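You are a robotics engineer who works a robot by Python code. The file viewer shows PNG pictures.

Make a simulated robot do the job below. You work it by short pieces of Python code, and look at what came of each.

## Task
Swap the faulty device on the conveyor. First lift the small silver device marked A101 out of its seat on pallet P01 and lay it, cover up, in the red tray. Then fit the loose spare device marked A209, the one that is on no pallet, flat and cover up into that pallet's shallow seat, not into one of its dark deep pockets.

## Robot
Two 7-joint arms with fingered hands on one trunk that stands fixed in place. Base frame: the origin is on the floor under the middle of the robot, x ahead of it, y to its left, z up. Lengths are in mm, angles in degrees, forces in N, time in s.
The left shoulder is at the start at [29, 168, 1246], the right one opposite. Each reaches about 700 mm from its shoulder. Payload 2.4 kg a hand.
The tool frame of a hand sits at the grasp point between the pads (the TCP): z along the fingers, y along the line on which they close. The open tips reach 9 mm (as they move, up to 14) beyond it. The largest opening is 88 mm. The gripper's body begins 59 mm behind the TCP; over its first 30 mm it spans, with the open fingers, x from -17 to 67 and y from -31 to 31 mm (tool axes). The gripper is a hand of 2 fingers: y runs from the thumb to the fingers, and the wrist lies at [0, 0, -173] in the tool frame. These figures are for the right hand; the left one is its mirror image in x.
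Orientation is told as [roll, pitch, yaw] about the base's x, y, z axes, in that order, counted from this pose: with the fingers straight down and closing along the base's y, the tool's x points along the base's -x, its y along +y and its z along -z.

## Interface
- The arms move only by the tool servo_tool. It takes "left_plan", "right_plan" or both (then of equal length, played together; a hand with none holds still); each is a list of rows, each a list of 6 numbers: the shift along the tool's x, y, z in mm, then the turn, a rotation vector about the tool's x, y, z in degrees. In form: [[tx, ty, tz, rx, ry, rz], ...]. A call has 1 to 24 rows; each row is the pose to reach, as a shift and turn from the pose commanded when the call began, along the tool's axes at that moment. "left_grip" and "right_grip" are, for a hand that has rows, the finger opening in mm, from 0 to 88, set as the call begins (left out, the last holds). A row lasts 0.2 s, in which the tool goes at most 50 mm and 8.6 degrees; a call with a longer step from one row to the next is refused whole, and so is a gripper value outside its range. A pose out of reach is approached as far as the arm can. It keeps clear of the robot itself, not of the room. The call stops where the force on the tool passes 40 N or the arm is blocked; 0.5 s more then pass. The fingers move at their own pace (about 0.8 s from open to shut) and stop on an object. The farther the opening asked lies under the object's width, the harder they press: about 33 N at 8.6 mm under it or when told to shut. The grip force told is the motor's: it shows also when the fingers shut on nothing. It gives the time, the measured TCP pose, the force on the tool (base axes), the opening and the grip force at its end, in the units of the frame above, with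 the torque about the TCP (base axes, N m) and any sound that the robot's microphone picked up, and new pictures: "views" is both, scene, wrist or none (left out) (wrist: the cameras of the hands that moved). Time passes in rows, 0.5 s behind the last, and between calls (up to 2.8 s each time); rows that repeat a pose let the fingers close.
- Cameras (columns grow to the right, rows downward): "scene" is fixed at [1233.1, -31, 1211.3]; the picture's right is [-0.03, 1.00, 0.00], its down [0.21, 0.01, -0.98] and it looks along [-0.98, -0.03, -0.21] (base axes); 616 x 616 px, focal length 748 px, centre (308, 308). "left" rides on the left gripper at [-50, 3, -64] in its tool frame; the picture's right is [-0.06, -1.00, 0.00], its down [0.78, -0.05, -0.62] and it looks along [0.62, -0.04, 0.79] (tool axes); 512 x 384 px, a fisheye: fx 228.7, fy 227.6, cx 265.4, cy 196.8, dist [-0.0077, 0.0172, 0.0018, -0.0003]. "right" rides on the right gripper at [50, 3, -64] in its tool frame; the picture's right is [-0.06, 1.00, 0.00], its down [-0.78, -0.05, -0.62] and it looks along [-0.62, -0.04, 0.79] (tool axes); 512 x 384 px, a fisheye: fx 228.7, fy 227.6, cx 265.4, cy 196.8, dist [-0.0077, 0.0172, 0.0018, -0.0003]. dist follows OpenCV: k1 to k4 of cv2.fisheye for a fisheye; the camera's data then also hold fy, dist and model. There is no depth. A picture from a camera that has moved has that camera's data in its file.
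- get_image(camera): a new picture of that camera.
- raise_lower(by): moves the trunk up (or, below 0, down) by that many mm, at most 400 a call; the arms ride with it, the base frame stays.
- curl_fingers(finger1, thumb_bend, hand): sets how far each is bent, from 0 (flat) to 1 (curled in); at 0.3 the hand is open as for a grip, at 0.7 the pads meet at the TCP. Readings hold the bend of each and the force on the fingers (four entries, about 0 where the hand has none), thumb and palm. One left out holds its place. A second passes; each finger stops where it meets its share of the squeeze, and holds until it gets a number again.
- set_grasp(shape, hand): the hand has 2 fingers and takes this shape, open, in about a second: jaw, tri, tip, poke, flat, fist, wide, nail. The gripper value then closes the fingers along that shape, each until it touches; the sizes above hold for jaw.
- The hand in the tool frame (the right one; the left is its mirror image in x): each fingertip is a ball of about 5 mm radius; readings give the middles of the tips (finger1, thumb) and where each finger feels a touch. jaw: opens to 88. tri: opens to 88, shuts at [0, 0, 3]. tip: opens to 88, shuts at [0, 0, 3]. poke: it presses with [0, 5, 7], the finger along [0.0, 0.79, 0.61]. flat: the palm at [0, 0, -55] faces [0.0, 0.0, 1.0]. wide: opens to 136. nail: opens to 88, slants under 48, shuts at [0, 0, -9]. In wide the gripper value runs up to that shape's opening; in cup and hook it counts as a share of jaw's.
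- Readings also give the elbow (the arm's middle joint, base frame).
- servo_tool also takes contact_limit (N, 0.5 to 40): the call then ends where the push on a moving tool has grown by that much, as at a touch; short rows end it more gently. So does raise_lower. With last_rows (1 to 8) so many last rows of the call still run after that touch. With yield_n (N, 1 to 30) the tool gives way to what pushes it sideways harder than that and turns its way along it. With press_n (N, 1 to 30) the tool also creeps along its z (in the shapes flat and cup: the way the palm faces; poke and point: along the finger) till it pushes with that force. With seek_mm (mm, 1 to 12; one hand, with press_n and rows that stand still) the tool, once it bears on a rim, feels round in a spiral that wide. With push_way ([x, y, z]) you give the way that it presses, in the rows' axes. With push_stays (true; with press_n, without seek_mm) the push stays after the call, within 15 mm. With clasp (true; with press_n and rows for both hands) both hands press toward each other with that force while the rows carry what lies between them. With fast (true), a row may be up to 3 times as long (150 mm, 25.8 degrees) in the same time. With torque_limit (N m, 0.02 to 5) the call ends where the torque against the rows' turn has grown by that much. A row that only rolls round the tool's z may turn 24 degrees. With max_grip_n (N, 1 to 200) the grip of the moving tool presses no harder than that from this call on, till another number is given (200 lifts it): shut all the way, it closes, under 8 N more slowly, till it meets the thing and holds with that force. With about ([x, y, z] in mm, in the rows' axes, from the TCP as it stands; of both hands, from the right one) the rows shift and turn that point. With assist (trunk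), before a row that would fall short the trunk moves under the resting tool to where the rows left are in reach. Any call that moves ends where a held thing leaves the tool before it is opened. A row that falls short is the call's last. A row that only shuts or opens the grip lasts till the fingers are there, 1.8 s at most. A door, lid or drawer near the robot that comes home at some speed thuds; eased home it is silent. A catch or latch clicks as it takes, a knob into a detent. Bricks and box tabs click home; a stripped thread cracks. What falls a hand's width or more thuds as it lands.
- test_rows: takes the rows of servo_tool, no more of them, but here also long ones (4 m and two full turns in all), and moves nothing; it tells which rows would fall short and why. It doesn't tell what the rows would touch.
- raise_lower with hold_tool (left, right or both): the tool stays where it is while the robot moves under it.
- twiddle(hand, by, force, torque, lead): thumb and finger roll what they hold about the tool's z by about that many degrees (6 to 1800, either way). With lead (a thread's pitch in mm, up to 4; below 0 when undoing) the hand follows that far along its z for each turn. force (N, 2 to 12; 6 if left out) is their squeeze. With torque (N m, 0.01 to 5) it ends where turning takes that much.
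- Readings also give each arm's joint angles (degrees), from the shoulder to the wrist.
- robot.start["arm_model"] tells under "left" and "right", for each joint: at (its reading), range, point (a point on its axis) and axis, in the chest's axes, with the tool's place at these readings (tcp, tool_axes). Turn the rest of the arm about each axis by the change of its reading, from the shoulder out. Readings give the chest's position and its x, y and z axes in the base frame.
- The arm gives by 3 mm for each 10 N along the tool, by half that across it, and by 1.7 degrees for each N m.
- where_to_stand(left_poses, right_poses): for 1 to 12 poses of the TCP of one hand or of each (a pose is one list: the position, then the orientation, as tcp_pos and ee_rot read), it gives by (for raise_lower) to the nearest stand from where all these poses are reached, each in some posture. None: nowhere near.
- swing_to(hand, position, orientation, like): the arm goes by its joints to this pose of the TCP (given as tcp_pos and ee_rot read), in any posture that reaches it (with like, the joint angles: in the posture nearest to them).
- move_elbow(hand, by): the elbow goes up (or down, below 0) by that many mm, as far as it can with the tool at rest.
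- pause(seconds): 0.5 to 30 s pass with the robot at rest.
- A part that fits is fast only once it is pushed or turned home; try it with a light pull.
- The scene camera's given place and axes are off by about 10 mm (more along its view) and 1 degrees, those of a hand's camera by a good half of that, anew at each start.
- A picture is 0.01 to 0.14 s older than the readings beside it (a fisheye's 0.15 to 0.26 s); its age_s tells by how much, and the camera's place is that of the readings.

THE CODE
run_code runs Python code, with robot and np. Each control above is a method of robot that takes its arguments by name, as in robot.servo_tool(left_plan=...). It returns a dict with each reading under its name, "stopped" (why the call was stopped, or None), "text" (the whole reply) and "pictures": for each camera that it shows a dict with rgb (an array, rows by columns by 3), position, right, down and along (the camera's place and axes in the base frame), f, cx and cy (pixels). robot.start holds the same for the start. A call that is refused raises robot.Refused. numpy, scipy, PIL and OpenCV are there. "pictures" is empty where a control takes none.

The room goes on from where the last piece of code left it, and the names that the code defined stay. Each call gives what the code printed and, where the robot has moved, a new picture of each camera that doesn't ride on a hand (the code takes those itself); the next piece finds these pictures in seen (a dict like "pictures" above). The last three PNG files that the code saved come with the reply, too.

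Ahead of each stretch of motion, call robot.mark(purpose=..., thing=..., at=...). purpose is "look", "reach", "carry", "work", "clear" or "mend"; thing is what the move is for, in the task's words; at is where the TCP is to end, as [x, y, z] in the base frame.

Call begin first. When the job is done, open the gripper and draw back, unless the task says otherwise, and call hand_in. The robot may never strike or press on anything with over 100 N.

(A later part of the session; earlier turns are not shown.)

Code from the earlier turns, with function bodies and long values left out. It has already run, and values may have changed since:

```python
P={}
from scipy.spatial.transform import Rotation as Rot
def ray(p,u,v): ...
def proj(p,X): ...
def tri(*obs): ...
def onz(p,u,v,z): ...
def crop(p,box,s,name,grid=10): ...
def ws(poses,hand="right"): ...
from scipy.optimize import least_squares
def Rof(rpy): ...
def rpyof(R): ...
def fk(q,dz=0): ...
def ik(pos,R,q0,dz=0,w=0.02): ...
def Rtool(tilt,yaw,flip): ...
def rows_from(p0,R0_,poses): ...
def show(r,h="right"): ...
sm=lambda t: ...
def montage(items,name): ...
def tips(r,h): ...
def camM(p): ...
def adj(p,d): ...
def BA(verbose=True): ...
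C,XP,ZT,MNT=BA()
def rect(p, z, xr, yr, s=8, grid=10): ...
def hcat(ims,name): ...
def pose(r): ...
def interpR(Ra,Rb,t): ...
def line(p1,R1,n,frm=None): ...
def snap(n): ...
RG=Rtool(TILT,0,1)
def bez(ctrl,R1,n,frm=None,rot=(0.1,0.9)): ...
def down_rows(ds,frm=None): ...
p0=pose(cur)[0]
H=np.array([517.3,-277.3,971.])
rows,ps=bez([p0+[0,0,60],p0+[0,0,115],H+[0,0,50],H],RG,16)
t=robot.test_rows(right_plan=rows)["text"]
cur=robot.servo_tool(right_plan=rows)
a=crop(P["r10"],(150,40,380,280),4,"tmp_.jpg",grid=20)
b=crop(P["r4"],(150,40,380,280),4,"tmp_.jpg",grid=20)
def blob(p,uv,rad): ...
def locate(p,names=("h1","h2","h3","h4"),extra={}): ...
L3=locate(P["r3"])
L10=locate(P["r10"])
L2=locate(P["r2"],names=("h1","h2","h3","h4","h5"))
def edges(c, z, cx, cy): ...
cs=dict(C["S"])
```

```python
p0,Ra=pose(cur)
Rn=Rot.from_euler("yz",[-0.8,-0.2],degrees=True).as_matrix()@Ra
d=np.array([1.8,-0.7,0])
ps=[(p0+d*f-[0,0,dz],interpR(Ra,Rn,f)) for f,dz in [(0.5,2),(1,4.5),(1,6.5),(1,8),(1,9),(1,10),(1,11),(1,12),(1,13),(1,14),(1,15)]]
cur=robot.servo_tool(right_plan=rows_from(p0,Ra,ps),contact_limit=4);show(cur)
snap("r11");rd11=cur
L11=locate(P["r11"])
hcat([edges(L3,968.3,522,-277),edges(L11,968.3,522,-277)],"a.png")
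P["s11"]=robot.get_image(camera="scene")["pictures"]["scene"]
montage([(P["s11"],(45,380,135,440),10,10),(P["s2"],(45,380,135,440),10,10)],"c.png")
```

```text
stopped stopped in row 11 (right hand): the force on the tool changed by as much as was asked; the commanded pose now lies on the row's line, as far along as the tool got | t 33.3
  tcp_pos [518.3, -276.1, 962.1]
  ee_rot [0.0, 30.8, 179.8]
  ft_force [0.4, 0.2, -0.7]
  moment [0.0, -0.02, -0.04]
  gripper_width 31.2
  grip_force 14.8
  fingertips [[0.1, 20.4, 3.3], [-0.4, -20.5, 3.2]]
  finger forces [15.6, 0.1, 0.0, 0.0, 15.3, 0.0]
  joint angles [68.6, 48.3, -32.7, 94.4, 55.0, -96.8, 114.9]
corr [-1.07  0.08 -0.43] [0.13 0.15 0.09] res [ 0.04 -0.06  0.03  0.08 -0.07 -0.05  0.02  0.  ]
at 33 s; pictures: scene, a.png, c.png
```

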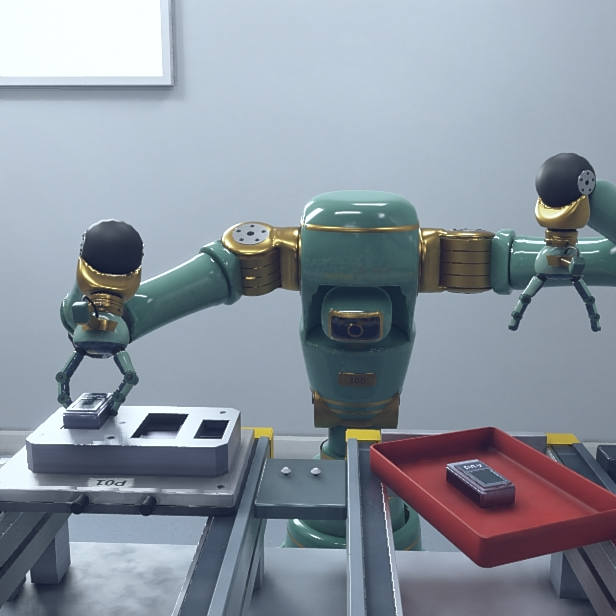

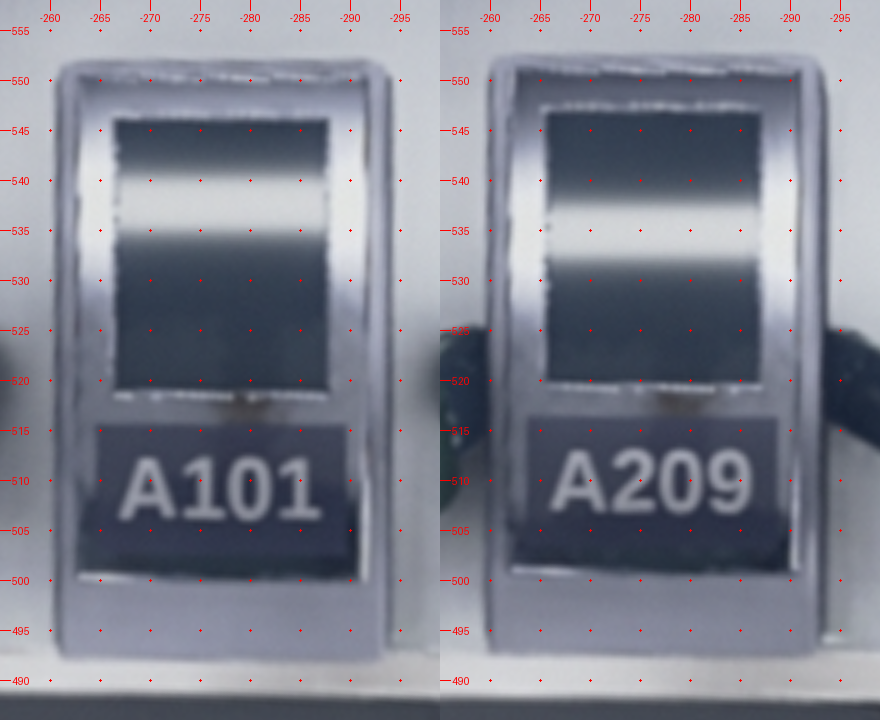

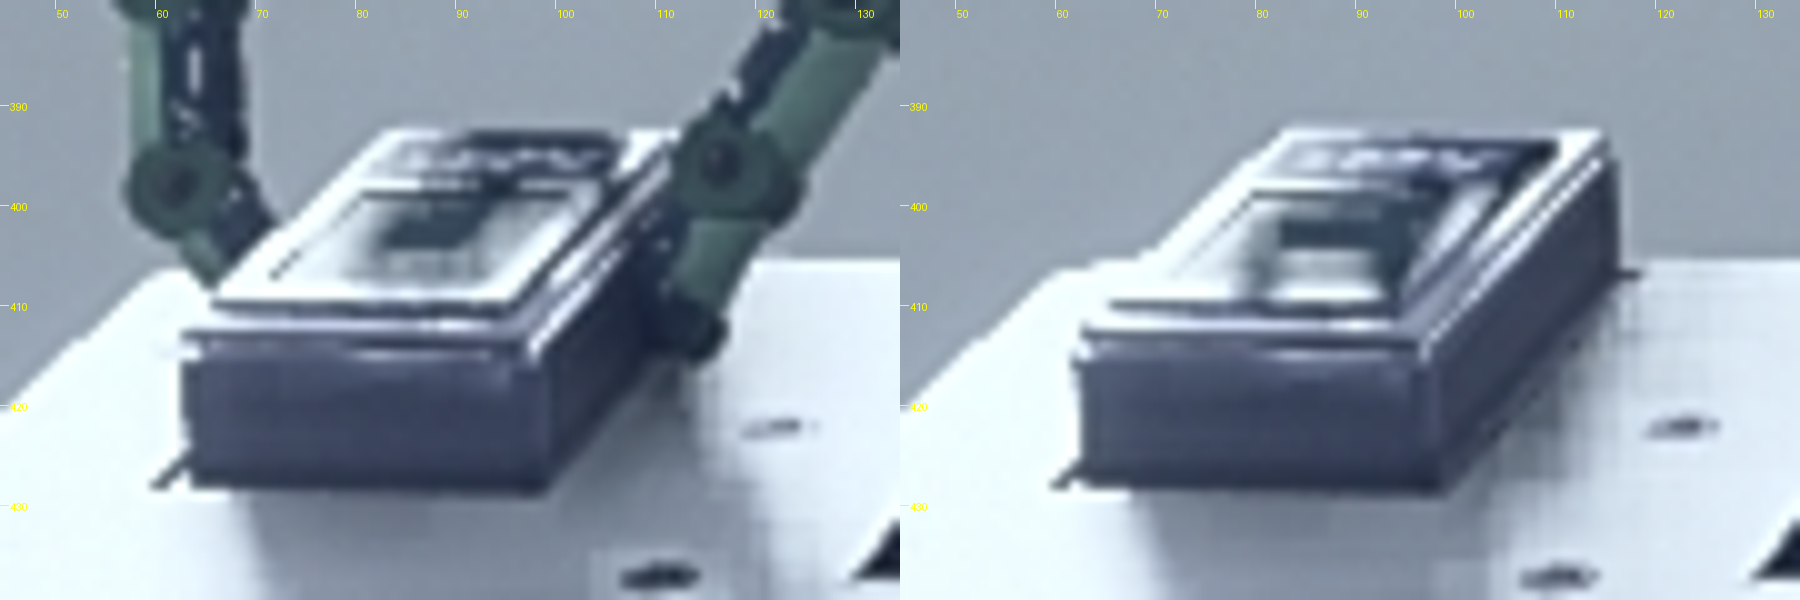

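```python
robot.mark(purpose="clear",thing="spare device A209",at=[480,-277,1060])
cur=robot.servo_tool(right_plan=[[0,0,0,0,0,0]],right_grip=50);show(cur)
snap("r12");rd12=cur
L12=locate(P["r12"]);print(L12["position"],L3["position"])
hcat([edges(L3,968.3,522,-277),edges(L12,968.3,522,-277)],"a.png")
P["s12"]=robot.get_image(camera="scene")["pictures"]["scene"]
montage([(P["s12"],(45,380,135,440),10,10),(P["s2"],(45,380,135,440),10,10)],"c.png")
```

```text
stopped None | t 34.6
  tcp_pos [518.3, -276.3, 962.3]
  ee_rot [0.0, 30.8, 179.8]
  ft_force [-0.7, 0.4, 0.5]
  moment [0.02, -0.03, 0.03]
  gripper_width 52.4
  grip_force 0.0
  fingertips [[0.1, 31.5, 3.0], [0.6, -30.6, 2.8]]
  finger forces [0.1, 0.1, 0.0, 0.0, 0.0, 0.0]
  joint angles [68.6, 48.3, -32.7, 94.4, 55.0, -96.8, 114.9]
corr [-1.73  1.26 -0.75] [0.53 0.6  0.37] res [ 0.17 -0.2   0.02  0.25 -0.19 -0.16  0.08 -0.01]
[ 522.34645257 -277.95460029 1046.53622198] [ 525.02863999 -279.42354468 1048.76377838]
at 35 s; pictures: scene, a.png, c.png
```

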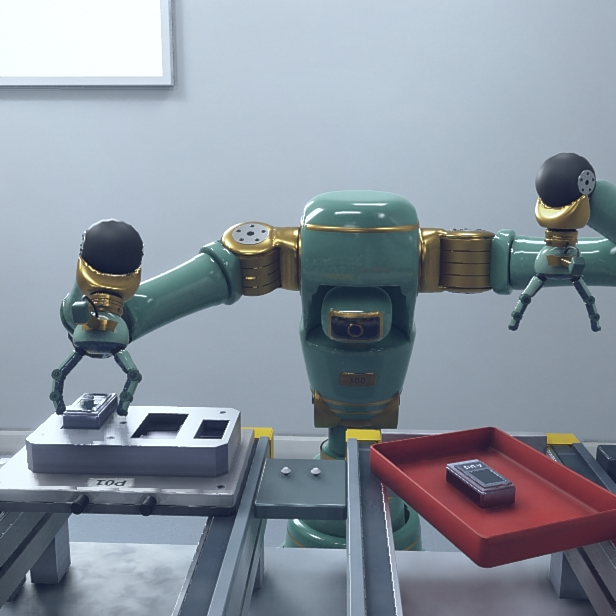

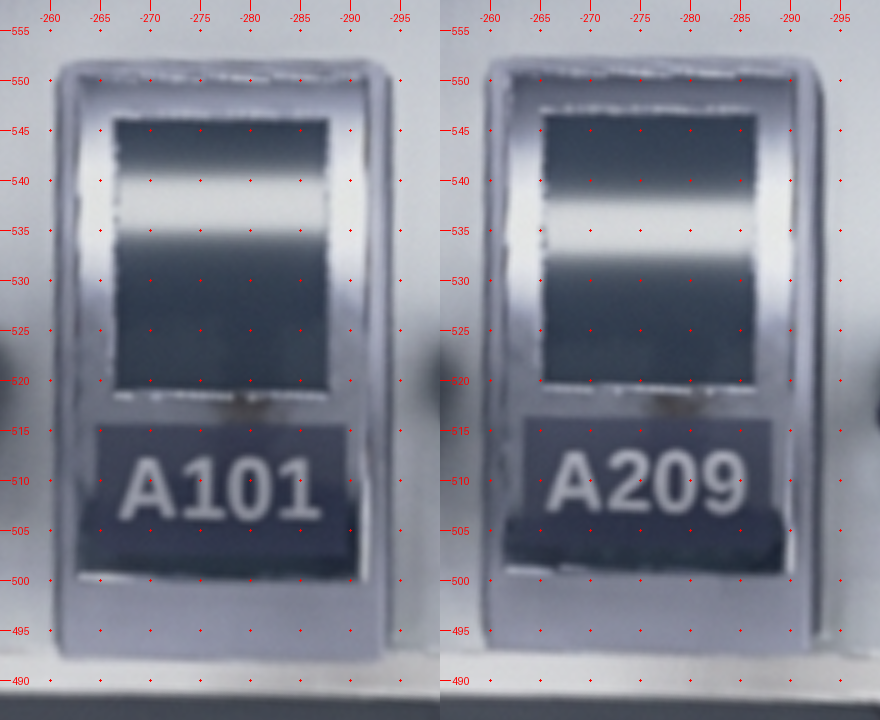

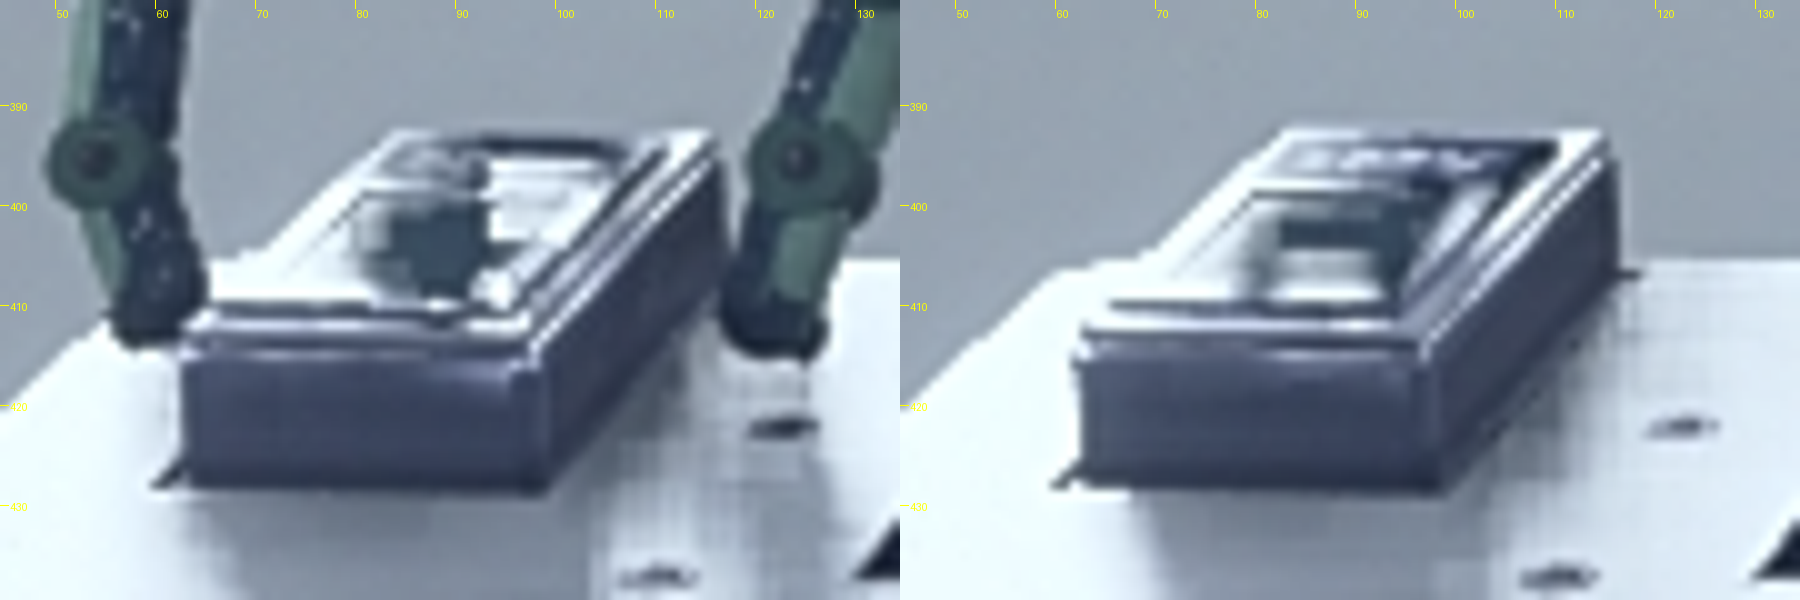

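```python
p0,Ra=pose(cur)
E=np.array([475,-277,1060.])
rows,ps=bez([p0+[0,0,45],E],Ra,8)
t=robot.test_rows(right_plan=rows)["text"];print(t)
assert t.startswith("every")
robot.mark(purpose="clear",thing="spare device A209",at=E.tolist())
cur=robot.servo_tool(right_plan=rows);show(cur)
snap("r13")
crop(P["r13"],(0,0,512,384),3,"b.png",grid=0)
c13=adj(P["r13"],MNT)
hcat([rect(c13,ZT,(478,578),(-312,-242),s=8),rect(L2,ZT,(478,578),(-312,-242),s=8)],"a.png")
P["s13"]=robot.get_image(camera="scene")["pictures"]["scene"]
montage([(P["s13"],(45,380,135,440),10,10),(P["s2"],(45,380,135,440),10,10)],"c.png")
```

```text
every row is in reach
right fingertips at the last pose, as now bent (base frame): [[476.0, -309.0, 1056.0], [476.0, -246.0, 1056.0]]
stopped None | t 36.4
  tcp_pos [474.1, -278.6, 1058.5]
  ee_rot [0.0, 30.9, 179.7]
  ft_force [-0.7, 0.2, 0.2]
  moment [0.01, 0.0, 0.0]
  gripper_width 51.8
  grip_force 0.1
  fingertips [[-0.5, 31.2, 3.2], [0.6, -30.6, 2.8]]
  finger forces [0.0, 0.1, 0.0, 0.0, 0.1, 0.2]
  joint angles [88.5, 54.9, -40.9, 98.0, 69.6, -106.6, 120.7]
at 36 s; pictures: scene, b.png, a.png, c.png
```

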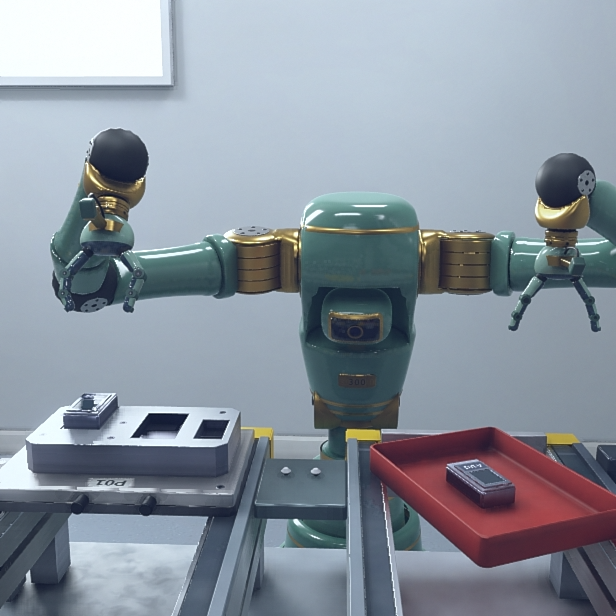

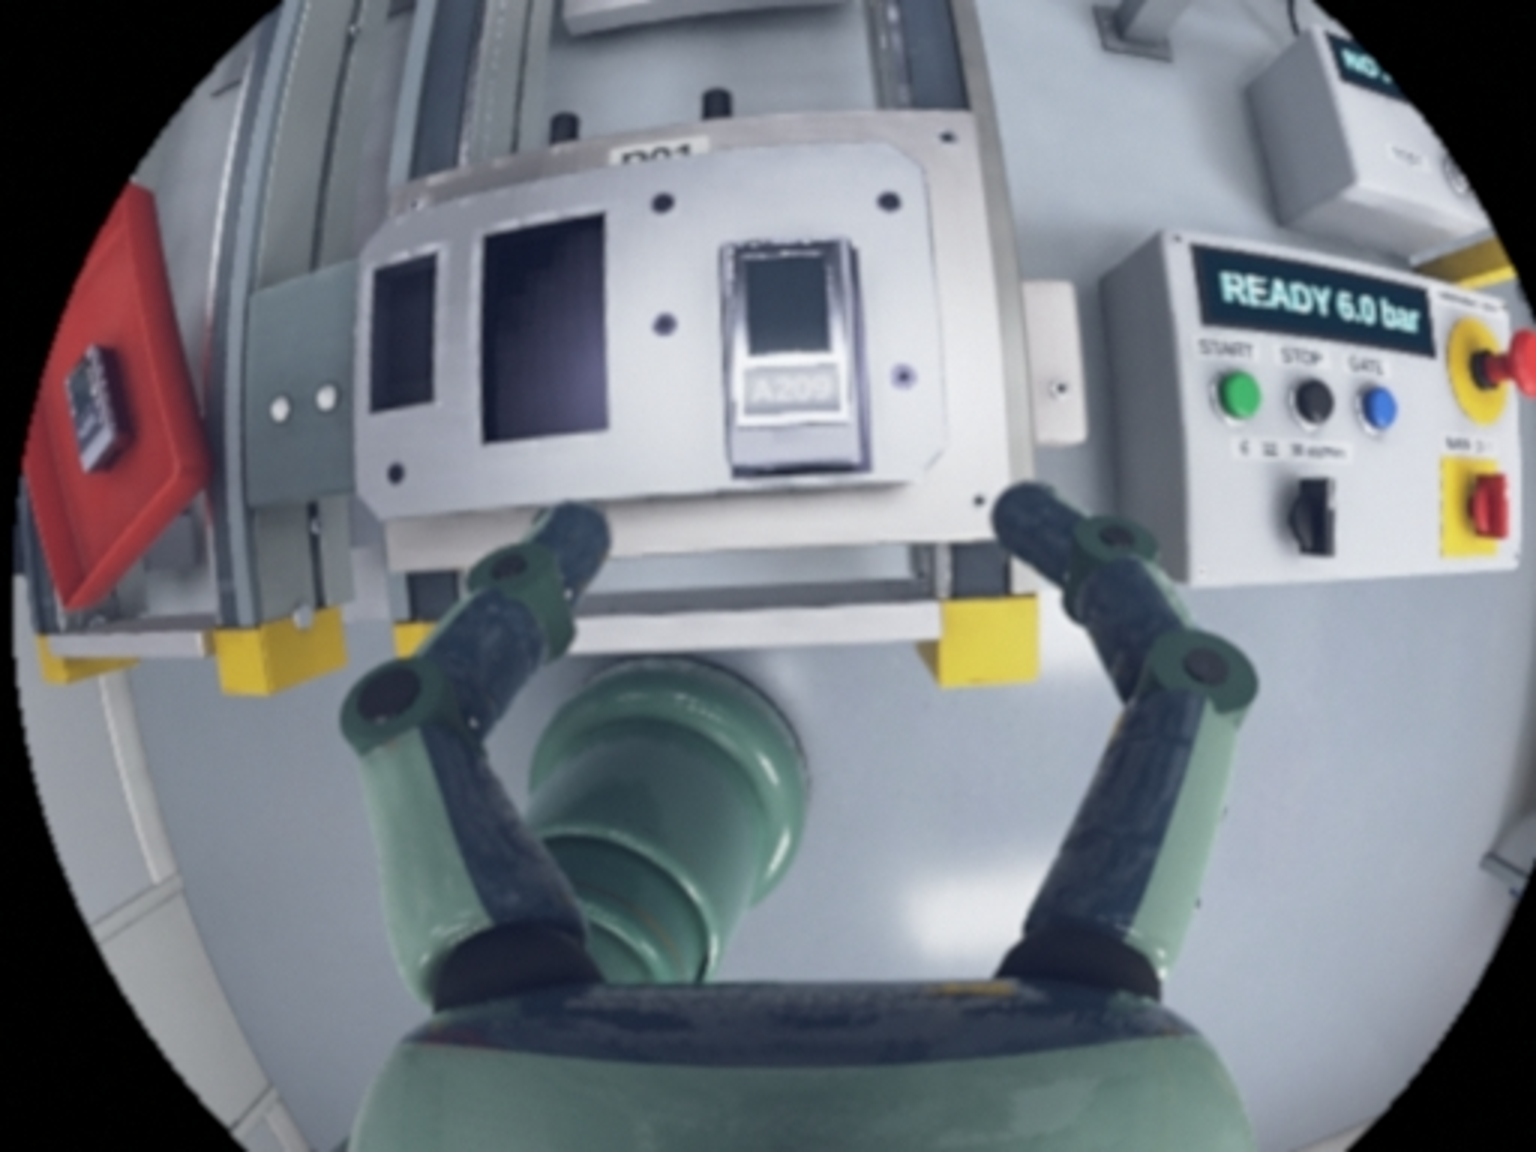

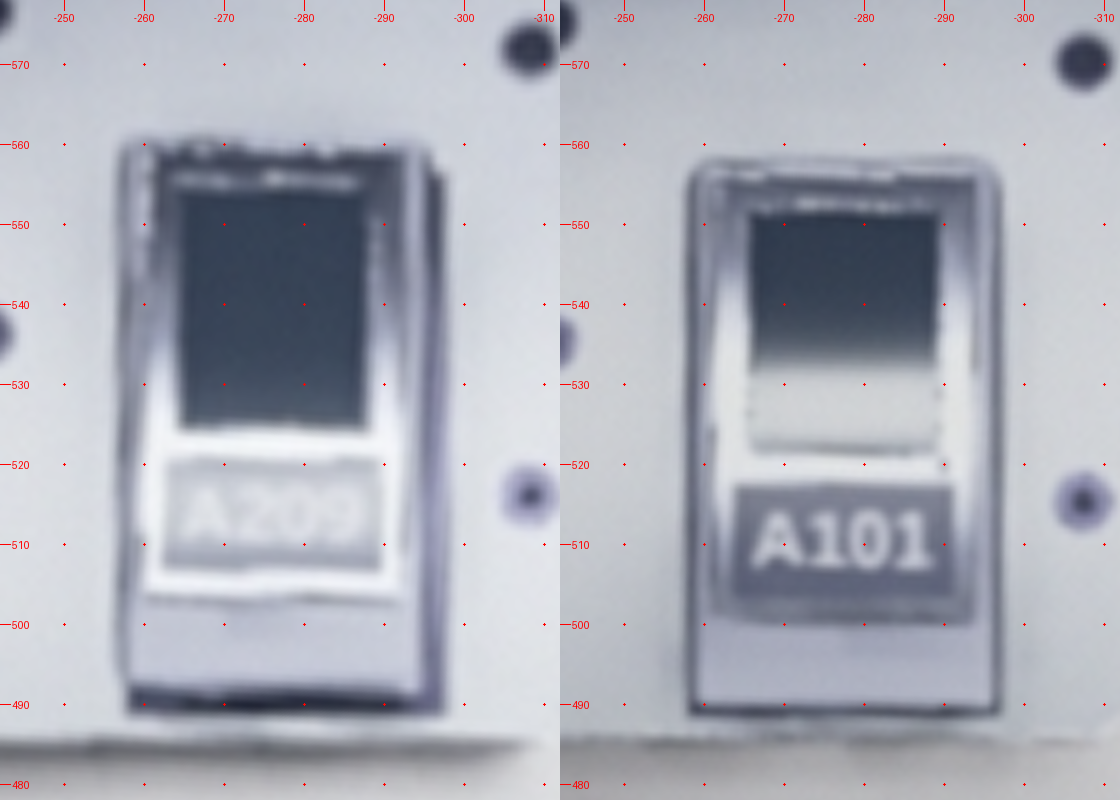

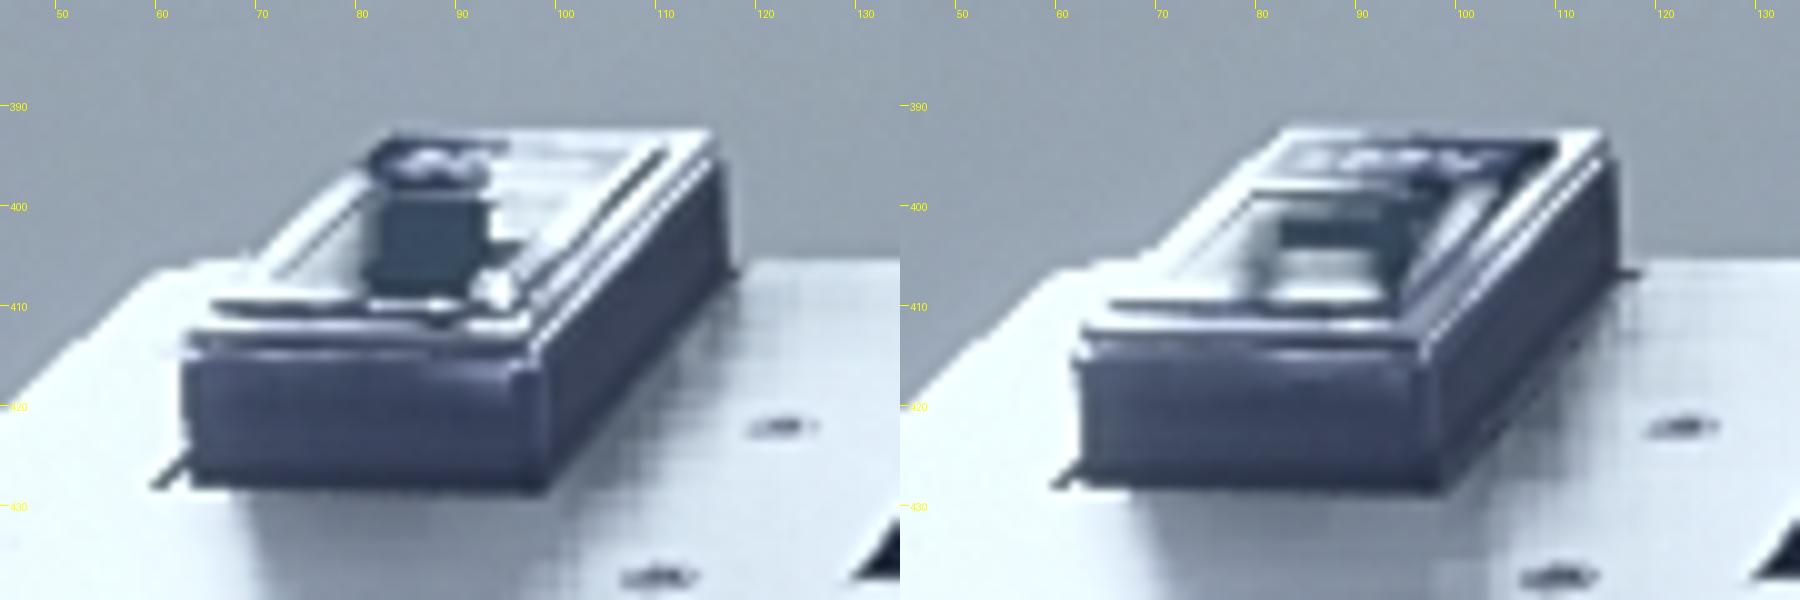

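Request:
hand_in()

```text
Handed in.
```

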